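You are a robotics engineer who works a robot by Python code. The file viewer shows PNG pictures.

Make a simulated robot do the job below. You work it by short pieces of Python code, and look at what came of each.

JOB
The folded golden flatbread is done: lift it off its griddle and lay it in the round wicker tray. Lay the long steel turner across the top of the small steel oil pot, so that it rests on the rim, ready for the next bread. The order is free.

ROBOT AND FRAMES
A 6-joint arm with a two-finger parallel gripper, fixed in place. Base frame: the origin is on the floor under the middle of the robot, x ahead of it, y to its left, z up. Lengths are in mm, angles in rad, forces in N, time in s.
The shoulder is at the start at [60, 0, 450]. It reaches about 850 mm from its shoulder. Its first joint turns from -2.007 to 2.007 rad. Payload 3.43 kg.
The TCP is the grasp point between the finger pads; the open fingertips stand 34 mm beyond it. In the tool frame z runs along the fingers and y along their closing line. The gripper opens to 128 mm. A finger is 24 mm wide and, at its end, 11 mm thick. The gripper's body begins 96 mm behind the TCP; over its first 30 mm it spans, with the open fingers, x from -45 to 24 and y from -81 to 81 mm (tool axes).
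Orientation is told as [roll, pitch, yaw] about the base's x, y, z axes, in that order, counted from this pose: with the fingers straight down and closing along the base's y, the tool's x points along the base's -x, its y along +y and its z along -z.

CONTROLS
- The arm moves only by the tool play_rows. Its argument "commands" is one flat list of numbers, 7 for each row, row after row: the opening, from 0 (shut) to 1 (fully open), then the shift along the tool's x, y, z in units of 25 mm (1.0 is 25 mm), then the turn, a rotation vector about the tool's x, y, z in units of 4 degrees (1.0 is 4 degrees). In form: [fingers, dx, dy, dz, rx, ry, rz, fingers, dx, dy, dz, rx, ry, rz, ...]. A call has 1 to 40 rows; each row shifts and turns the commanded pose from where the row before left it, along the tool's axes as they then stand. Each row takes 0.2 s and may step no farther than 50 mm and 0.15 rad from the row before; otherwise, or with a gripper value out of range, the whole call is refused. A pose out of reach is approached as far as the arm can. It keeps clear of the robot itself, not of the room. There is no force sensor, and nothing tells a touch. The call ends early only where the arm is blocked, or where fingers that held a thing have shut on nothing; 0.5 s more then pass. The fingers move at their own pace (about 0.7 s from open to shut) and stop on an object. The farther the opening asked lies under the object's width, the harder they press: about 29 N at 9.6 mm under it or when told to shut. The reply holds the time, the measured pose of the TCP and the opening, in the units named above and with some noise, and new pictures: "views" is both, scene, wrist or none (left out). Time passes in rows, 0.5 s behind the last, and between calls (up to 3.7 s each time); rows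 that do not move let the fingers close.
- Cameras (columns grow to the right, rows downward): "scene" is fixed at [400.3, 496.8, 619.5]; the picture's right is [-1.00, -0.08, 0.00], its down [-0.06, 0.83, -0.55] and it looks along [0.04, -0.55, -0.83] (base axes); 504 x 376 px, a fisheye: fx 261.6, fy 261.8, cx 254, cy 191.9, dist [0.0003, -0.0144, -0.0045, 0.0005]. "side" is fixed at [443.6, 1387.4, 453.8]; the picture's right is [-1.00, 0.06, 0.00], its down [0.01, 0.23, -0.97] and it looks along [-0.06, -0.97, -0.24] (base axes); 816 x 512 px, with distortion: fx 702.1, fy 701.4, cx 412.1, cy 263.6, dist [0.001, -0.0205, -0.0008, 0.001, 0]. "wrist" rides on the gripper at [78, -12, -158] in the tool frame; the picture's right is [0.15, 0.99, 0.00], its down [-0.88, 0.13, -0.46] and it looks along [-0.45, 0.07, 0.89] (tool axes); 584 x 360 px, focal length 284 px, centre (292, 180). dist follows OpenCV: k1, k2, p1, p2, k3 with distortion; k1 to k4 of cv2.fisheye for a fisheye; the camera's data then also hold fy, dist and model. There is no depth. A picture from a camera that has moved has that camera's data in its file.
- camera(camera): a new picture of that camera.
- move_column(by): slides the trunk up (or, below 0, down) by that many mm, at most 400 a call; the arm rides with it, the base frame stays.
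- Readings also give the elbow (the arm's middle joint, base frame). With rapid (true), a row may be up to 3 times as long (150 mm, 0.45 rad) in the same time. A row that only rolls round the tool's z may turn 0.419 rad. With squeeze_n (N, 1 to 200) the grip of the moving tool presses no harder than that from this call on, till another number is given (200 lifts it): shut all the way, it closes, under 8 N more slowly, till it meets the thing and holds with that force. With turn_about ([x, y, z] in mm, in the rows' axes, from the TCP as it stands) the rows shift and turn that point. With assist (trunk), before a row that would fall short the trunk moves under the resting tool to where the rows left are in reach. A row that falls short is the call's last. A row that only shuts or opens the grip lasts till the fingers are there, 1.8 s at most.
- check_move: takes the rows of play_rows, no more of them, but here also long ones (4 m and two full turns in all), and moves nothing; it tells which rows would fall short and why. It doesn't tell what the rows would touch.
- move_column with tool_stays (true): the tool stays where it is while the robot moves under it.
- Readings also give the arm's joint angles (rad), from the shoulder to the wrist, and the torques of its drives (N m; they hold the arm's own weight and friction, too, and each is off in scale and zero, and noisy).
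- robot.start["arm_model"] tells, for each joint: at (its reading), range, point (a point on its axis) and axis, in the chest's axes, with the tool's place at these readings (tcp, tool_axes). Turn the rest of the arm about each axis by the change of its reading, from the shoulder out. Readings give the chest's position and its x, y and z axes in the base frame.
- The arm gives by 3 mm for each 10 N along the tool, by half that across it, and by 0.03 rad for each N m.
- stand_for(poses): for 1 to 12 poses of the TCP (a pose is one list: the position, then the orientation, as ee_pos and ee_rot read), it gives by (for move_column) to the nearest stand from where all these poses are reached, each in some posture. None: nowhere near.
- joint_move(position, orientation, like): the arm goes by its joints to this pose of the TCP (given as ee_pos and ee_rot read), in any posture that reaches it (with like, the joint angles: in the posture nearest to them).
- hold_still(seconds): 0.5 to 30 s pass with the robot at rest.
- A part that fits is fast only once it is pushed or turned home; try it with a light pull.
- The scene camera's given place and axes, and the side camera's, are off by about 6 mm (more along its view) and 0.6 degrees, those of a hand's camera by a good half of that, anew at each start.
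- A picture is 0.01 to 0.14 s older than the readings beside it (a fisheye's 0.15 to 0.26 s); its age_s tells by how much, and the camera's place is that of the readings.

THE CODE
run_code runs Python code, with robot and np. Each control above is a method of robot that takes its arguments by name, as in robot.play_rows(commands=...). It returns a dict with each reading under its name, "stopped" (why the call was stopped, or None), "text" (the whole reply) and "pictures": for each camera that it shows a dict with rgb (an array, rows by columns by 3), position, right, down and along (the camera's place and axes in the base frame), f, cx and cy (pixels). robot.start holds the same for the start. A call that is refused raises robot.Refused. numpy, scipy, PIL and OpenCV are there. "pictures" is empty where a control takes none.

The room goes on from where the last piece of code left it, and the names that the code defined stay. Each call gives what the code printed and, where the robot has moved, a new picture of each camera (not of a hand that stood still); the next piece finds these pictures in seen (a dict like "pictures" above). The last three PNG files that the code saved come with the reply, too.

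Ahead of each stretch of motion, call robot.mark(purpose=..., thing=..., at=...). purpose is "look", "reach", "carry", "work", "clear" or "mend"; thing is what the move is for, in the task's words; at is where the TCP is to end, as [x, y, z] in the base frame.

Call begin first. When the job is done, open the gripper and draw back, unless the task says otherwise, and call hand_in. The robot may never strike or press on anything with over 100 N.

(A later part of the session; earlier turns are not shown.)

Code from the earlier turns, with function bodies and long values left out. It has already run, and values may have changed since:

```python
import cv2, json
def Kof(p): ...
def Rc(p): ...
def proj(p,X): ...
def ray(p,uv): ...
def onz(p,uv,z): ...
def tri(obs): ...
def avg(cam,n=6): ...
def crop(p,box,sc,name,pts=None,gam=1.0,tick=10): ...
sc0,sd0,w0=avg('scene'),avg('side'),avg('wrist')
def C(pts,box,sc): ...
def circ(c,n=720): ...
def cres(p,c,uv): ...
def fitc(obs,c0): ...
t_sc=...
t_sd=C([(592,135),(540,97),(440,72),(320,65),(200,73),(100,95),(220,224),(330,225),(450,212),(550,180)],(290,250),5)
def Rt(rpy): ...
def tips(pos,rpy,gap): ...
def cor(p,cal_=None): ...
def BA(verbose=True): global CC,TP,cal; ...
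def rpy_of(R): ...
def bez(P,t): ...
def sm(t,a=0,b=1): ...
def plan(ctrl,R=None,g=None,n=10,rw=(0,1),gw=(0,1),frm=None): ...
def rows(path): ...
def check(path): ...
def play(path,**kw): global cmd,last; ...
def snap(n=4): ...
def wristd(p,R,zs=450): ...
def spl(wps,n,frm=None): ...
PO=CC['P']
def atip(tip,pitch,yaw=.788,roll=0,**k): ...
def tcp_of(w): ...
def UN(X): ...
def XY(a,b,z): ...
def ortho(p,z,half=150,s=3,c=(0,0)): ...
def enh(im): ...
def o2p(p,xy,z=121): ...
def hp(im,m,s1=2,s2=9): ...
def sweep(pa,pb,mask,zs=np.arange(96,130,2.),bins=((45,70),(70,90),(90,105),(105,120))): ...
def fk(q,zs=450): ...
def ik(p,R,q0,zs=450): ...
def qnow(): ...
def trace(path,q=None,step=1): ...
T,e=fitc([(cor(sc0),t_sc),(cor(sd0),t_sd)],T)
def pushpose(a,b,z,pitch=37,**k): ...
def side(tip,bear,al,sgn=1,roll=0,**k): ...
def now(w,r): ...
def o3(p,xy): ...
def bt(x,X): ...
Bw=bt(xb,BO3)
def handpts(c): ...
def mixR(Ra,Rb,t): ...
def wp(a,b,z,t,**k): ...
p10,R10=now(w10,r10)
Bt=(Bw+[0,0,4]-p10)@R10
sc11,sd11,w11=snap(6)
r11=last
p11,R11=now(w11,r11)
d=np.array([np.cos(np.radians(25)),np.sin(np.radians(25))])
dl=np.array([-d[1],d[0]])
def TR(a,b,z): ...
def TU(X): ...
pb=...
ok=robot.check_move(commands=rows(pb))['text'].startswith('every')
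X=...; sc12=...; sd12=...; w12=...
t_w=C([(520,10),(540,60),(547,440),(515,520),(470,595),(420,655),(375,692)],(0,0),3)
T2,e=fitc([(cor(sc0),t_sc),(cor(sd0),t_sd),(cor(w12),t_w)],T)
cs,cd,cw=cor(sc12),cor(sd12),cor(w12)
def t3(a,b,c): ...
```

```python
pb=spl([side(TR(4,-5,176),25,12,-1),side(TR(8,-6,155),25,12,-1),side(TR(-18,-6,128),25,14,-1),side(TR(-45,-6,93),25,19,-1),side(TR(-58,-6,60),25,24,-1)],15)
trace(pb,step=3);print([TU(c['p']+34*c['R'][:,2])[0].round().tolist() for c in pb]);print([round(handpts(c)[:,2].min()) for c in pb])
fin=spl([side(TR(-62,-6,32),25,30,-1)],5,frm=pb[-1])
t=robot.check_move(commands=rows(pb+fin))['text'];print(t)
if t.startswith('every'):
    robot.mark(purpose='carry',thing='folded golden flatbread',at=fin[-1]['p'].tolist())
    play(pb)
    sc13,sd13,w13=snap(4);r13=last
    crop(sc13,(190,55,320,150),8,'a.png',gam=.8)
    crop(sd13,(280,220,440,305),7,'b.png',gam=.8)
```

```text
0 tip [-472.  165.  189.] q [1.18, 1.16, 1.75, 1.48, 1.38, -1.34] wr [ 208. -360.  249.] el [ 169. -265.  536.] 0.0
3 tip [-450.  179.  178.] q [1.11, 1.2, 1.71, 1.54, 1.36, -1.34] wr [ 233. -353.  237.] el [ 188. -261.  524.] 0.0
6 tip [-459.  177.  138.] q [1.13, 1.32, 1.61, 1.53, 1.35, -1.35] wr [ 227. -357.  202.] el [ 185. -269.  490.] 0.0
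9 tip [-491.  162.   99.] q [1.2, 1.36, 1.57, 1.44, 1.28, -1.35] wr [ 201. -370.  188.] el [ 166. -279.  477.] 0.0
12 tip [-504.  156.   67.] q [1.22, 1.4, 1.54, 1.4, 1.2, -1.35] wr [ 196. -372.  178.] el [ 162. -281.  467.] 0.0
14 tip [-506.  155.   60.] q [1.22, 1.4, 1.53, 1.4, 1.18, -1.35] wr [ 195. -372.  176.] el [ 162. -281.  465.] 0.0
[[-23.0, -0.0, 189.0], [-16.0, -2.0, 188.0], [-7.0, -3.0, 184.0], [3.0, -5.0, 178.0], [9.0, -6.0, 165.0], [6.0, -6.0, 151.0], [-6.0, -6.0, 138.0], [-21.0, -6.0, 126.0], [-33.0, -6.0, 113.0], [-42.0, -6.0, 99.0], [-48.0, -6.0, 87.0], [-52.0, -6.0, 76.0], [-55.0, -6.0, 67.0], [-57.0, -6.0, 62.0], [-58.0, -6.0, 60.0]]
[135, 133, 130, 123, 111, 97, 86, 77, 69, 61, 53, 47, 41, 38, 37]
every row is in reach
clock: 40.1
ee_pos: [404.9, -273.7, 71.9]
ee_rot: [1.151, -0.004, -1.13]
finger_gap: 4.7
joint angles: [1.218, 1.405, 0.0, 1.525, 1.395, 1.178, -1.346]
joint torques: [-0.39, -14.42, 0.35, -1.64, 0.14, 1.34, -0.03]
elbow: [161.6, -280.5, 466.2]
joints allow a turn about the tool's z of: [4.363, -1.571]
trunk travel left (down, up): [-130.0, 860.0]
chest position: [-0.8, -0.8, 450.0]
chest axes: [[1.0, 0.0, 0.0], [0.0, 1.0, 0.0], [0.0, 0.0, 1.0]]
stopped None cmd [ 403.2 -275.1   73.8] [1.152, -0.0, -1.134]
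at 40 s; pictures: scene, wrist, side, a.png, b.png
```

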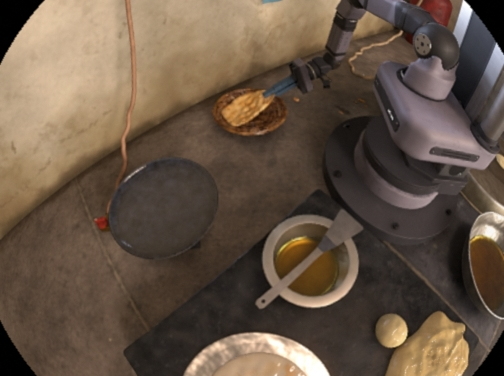

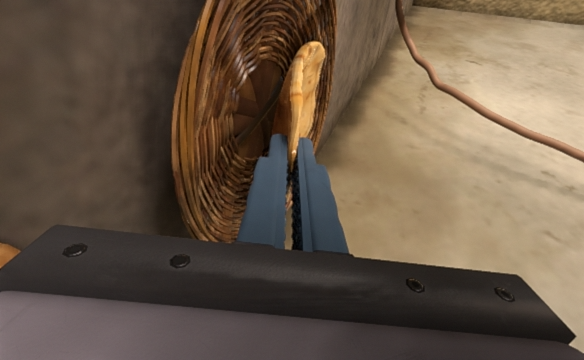

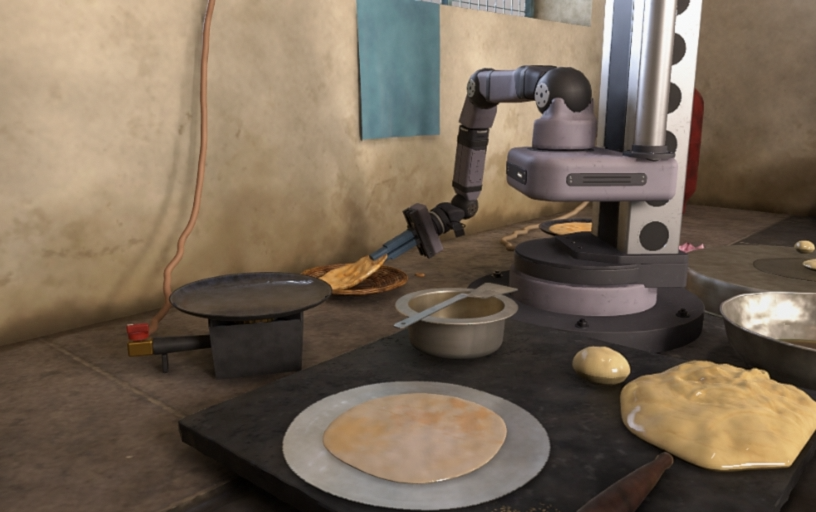

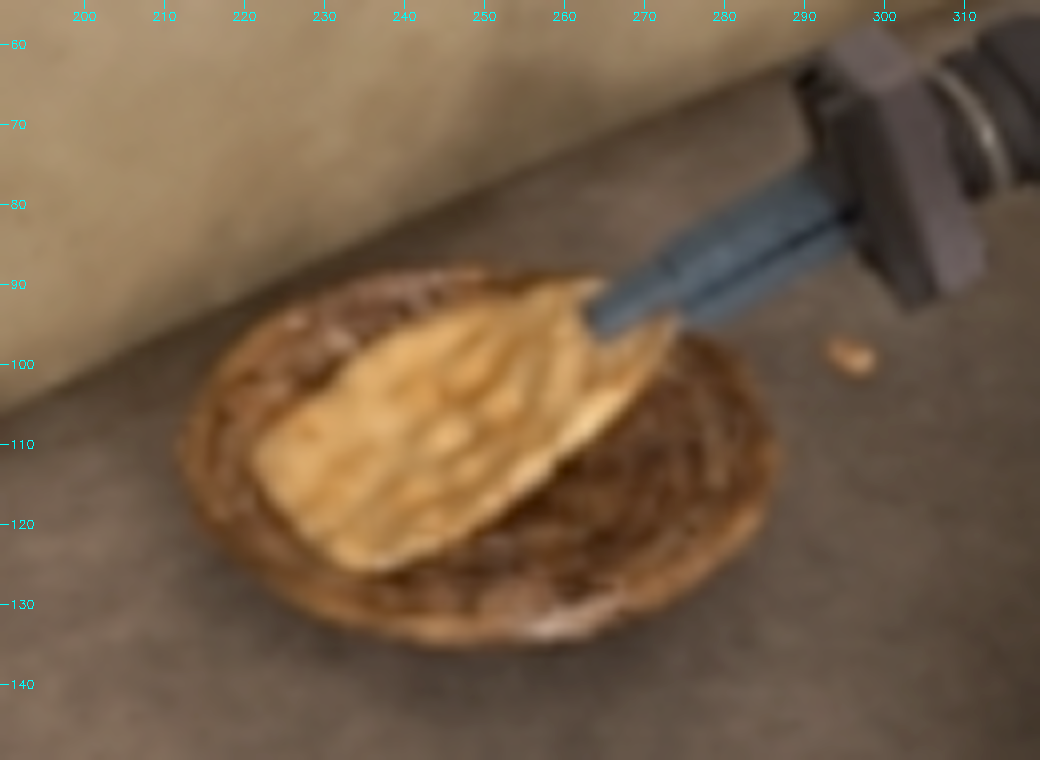

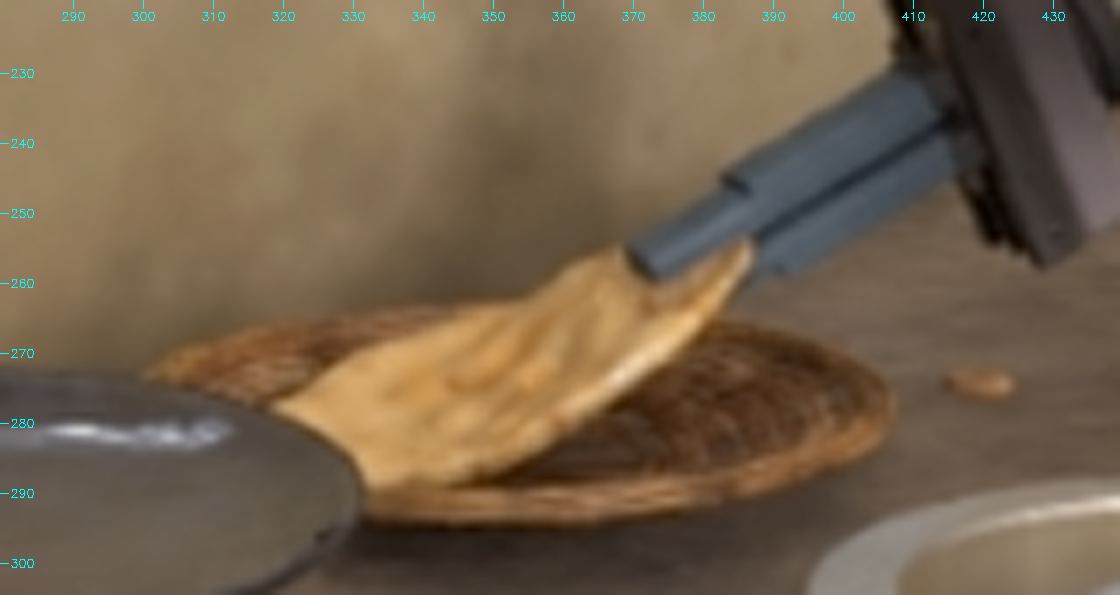

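```python
fin=spl([side(TR(-62,-5,34),25,30,-1)],5)
rel=[dict(fin[-1],g=18/128)]
out=spl([side(TR(-104,-5,52),25,35,-1,g=20/128),side(TR(-138,-5,105),25,42,-1,g=50/128),side(TR(-150,-5,190),25,50,-1,g=1.)],14,frm=rel[-1])
for c in fin[-1:]+rel+out:
    H=handpts(c);r_=np.hypot(*(H[:,:2]-T[:2]).T);print(TU(c['p']+34*c['R'][:,2])[0].round(),round((H[:,2]-np.interp(r_,[0,45,128,140,141],[5,6,31,31,0])).min()))
t=robot.check_move(commands=rows(fin+rel+out))['text'];print(t)
if t.startswith('every'):
    robot.mark(purpose='carry',thing='folded golden flatbread',at=fin[-1]['p'].tolist())
    play(fin)
    robot.mark(purpose='clear',thing='folded golden flatbread',at=out[-1]['p'].tolist())
    play(rel+out)
    sc14,sd14,w14=snap(6)
    X=np.r_[circ(T2,36),circ(PO,36),circ(CC['G'],36)]
    crop(sc14,(90,65,390,325),4,'a.png',proj(cor(sc14),X),gam=.8,tick=20)
    crop(sd14,(280,230,540,370),5,'b.png',gam=.8)
```

```text
[-62.  -5.  34.] 11
[-62.  -5.  34.] 2
[-65.  -5.  35.] 2
[-72.  -5.  37.] 2
[-83.  -5.  41.] 2
[-96.  -5.  47.] 4
[-110.   -5.   57.] 8
[-122.   -5.   71.] 19
[-132.   -5.   90.] 65
[-139.   -5.  110.] 82
[-144.   -5.  130.] 96
[-147.   -5.  149.] 110
[-148.   -5.  165.] 122
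[-149.   -5.  178.] 133
[-150.   -5.  187.] 139
[-150.   -5.  190.] 142
every row is in reach
clock: 41.6
ee_pos: [401.1, -275.2, 51.2]
ee_rot: [1.05, 0.001, -1.135]
finger_gap: 4.7
joint angles: [1.197, 1.4, 0.0, 1.538, 1.393, 1.073, -1.337]
joint torques: [-0.15, -14.68, 0.47, -1.54, 0.18, 1.12, -0.05]
elbow: [168.2, -279.7, 465.9]
joints allow a turn about the tool's z of: [4.363, -1.571]
trunk travel left (down, up): [-130.0, 860.0]
chest position: [-0.8, -0.8, 450.0]
chest axes: [[1.0, 0.0, 0.0], [0.0, 1.0, 0.0], [0.0, 0.0, 1.0]]
stopped None cmd [ 400.6 -275.2   51. ] [1.047, 0.0, -1.134]
clock: 45.3
ee_pos: [328.4, -309.0, 216.4]
ee_rot: [0.699, 0.003, -1.134]
finger_gap: 127.9
joint angles: [1.257, 0.7, 0.0, 1.93, 0.962, 0.892, -0.89]
joint torques: [0.78, -13.01, 0.26, -3.06, 0.35, 0.68, -0.09]
elbow: [125.1, -207.4, 654.4]
joints allow a turn about the tool's z of: [3.84, -2.094]
trunk travel left (down, up): [-130.0, 860.0]
chest position: [-0.8, -0.8, 450.0]
chest axes: [[1.0, 0.0, 0.0], [0.0, 1.0, 0.0], [0.0, 0.0, 1.0]]
stopped None cmd [ 327.8 -309.2  216. ] [0.698, 0.0, -1.134]
at 45 s; pictures: scene, wrist, side, a.png, b.png
```

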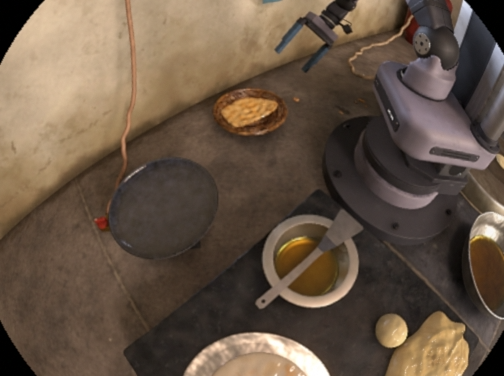

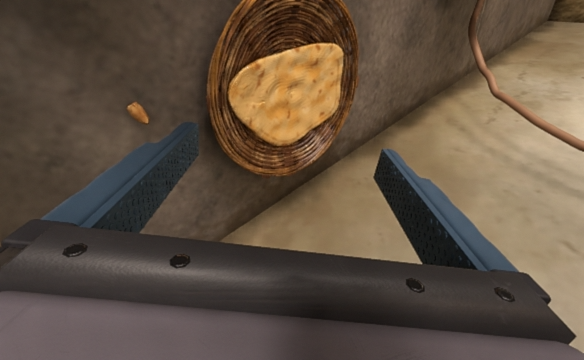

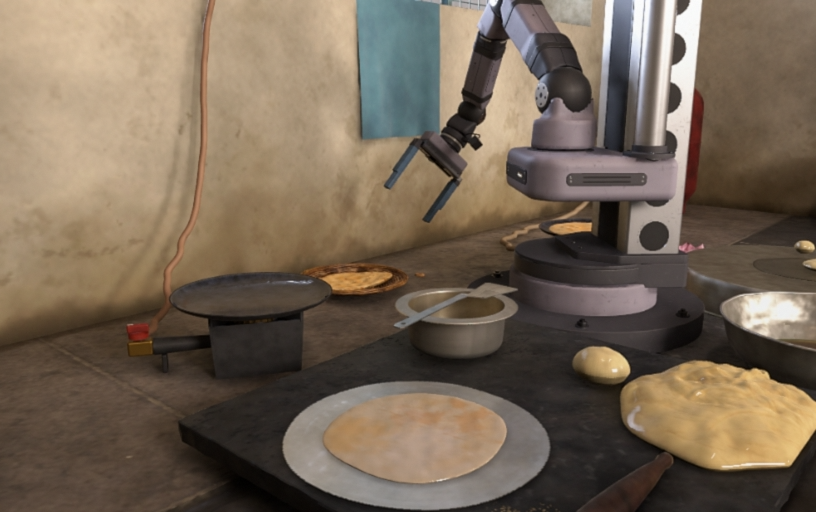

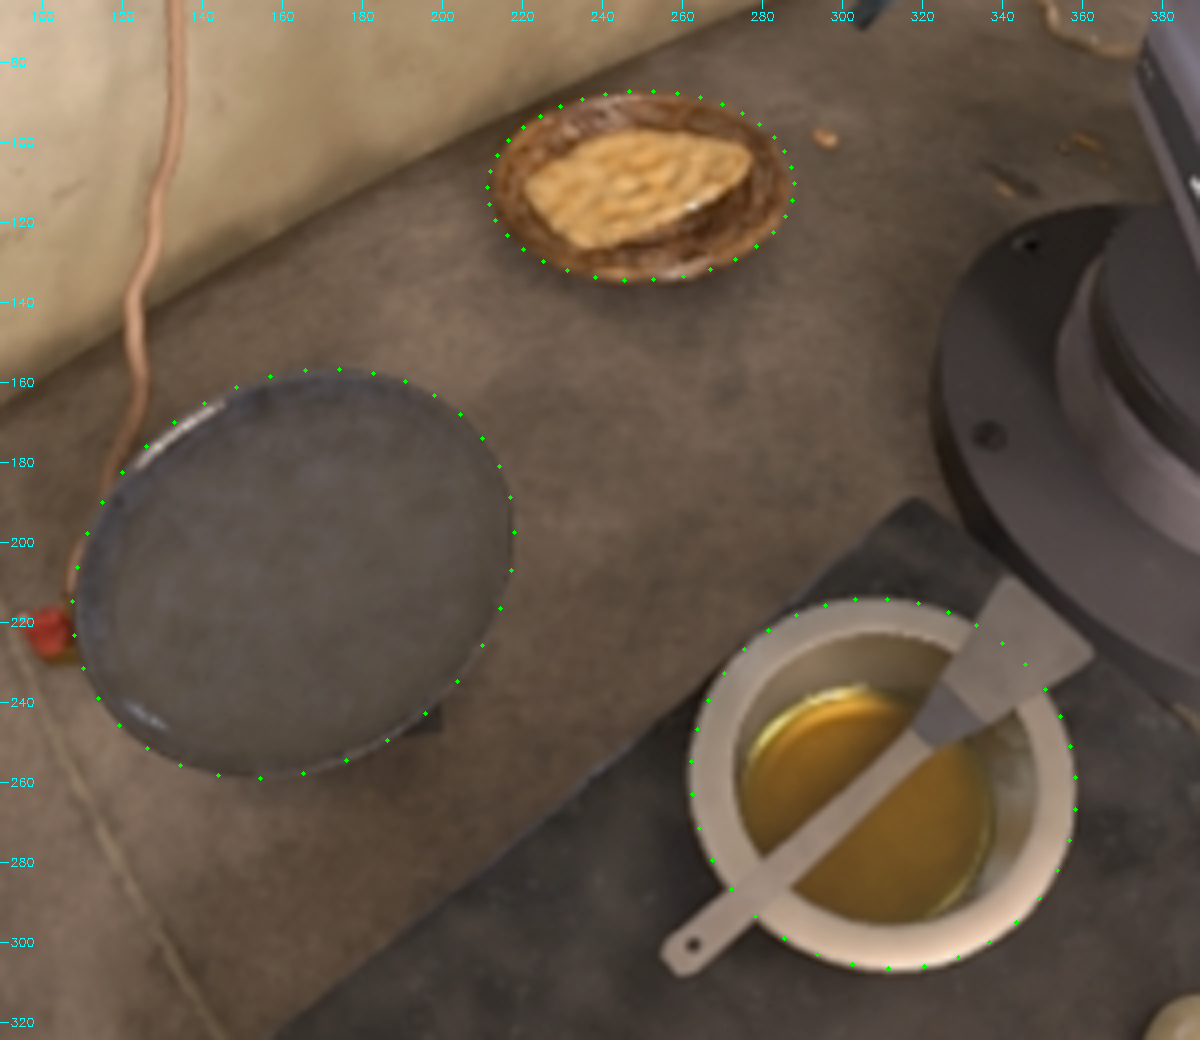

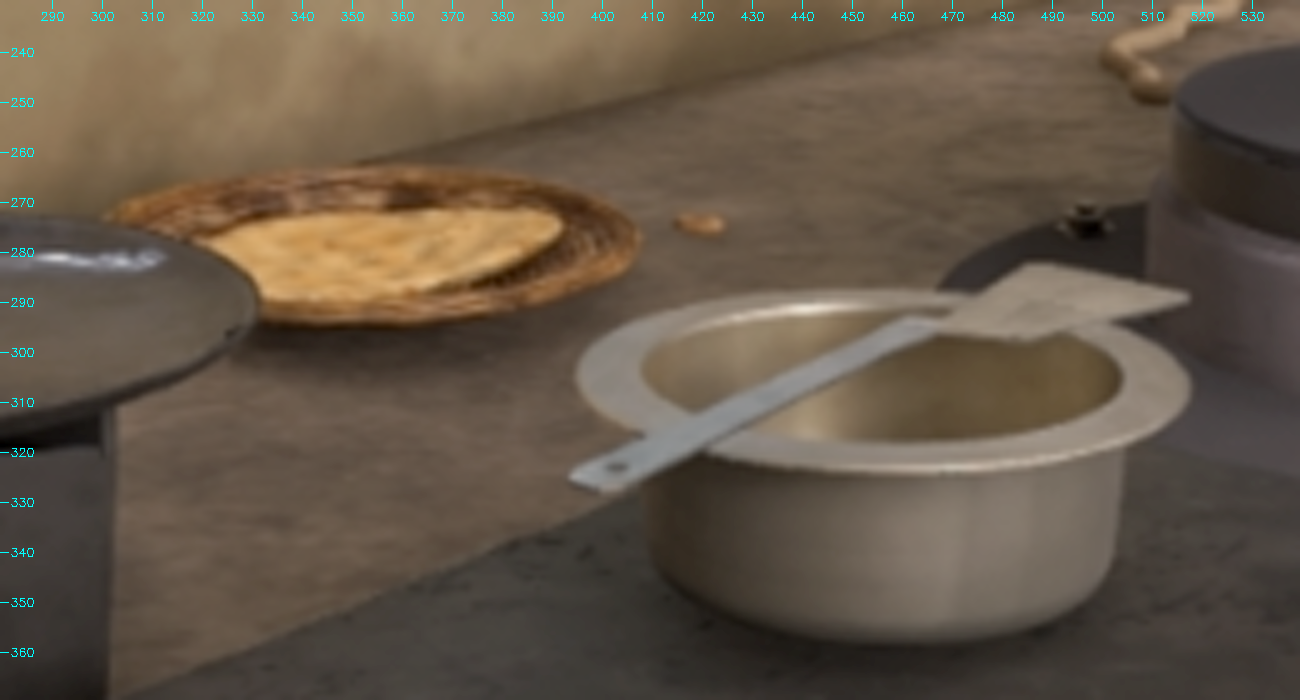

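Request:
hand_in()

```text
Handed in.
```

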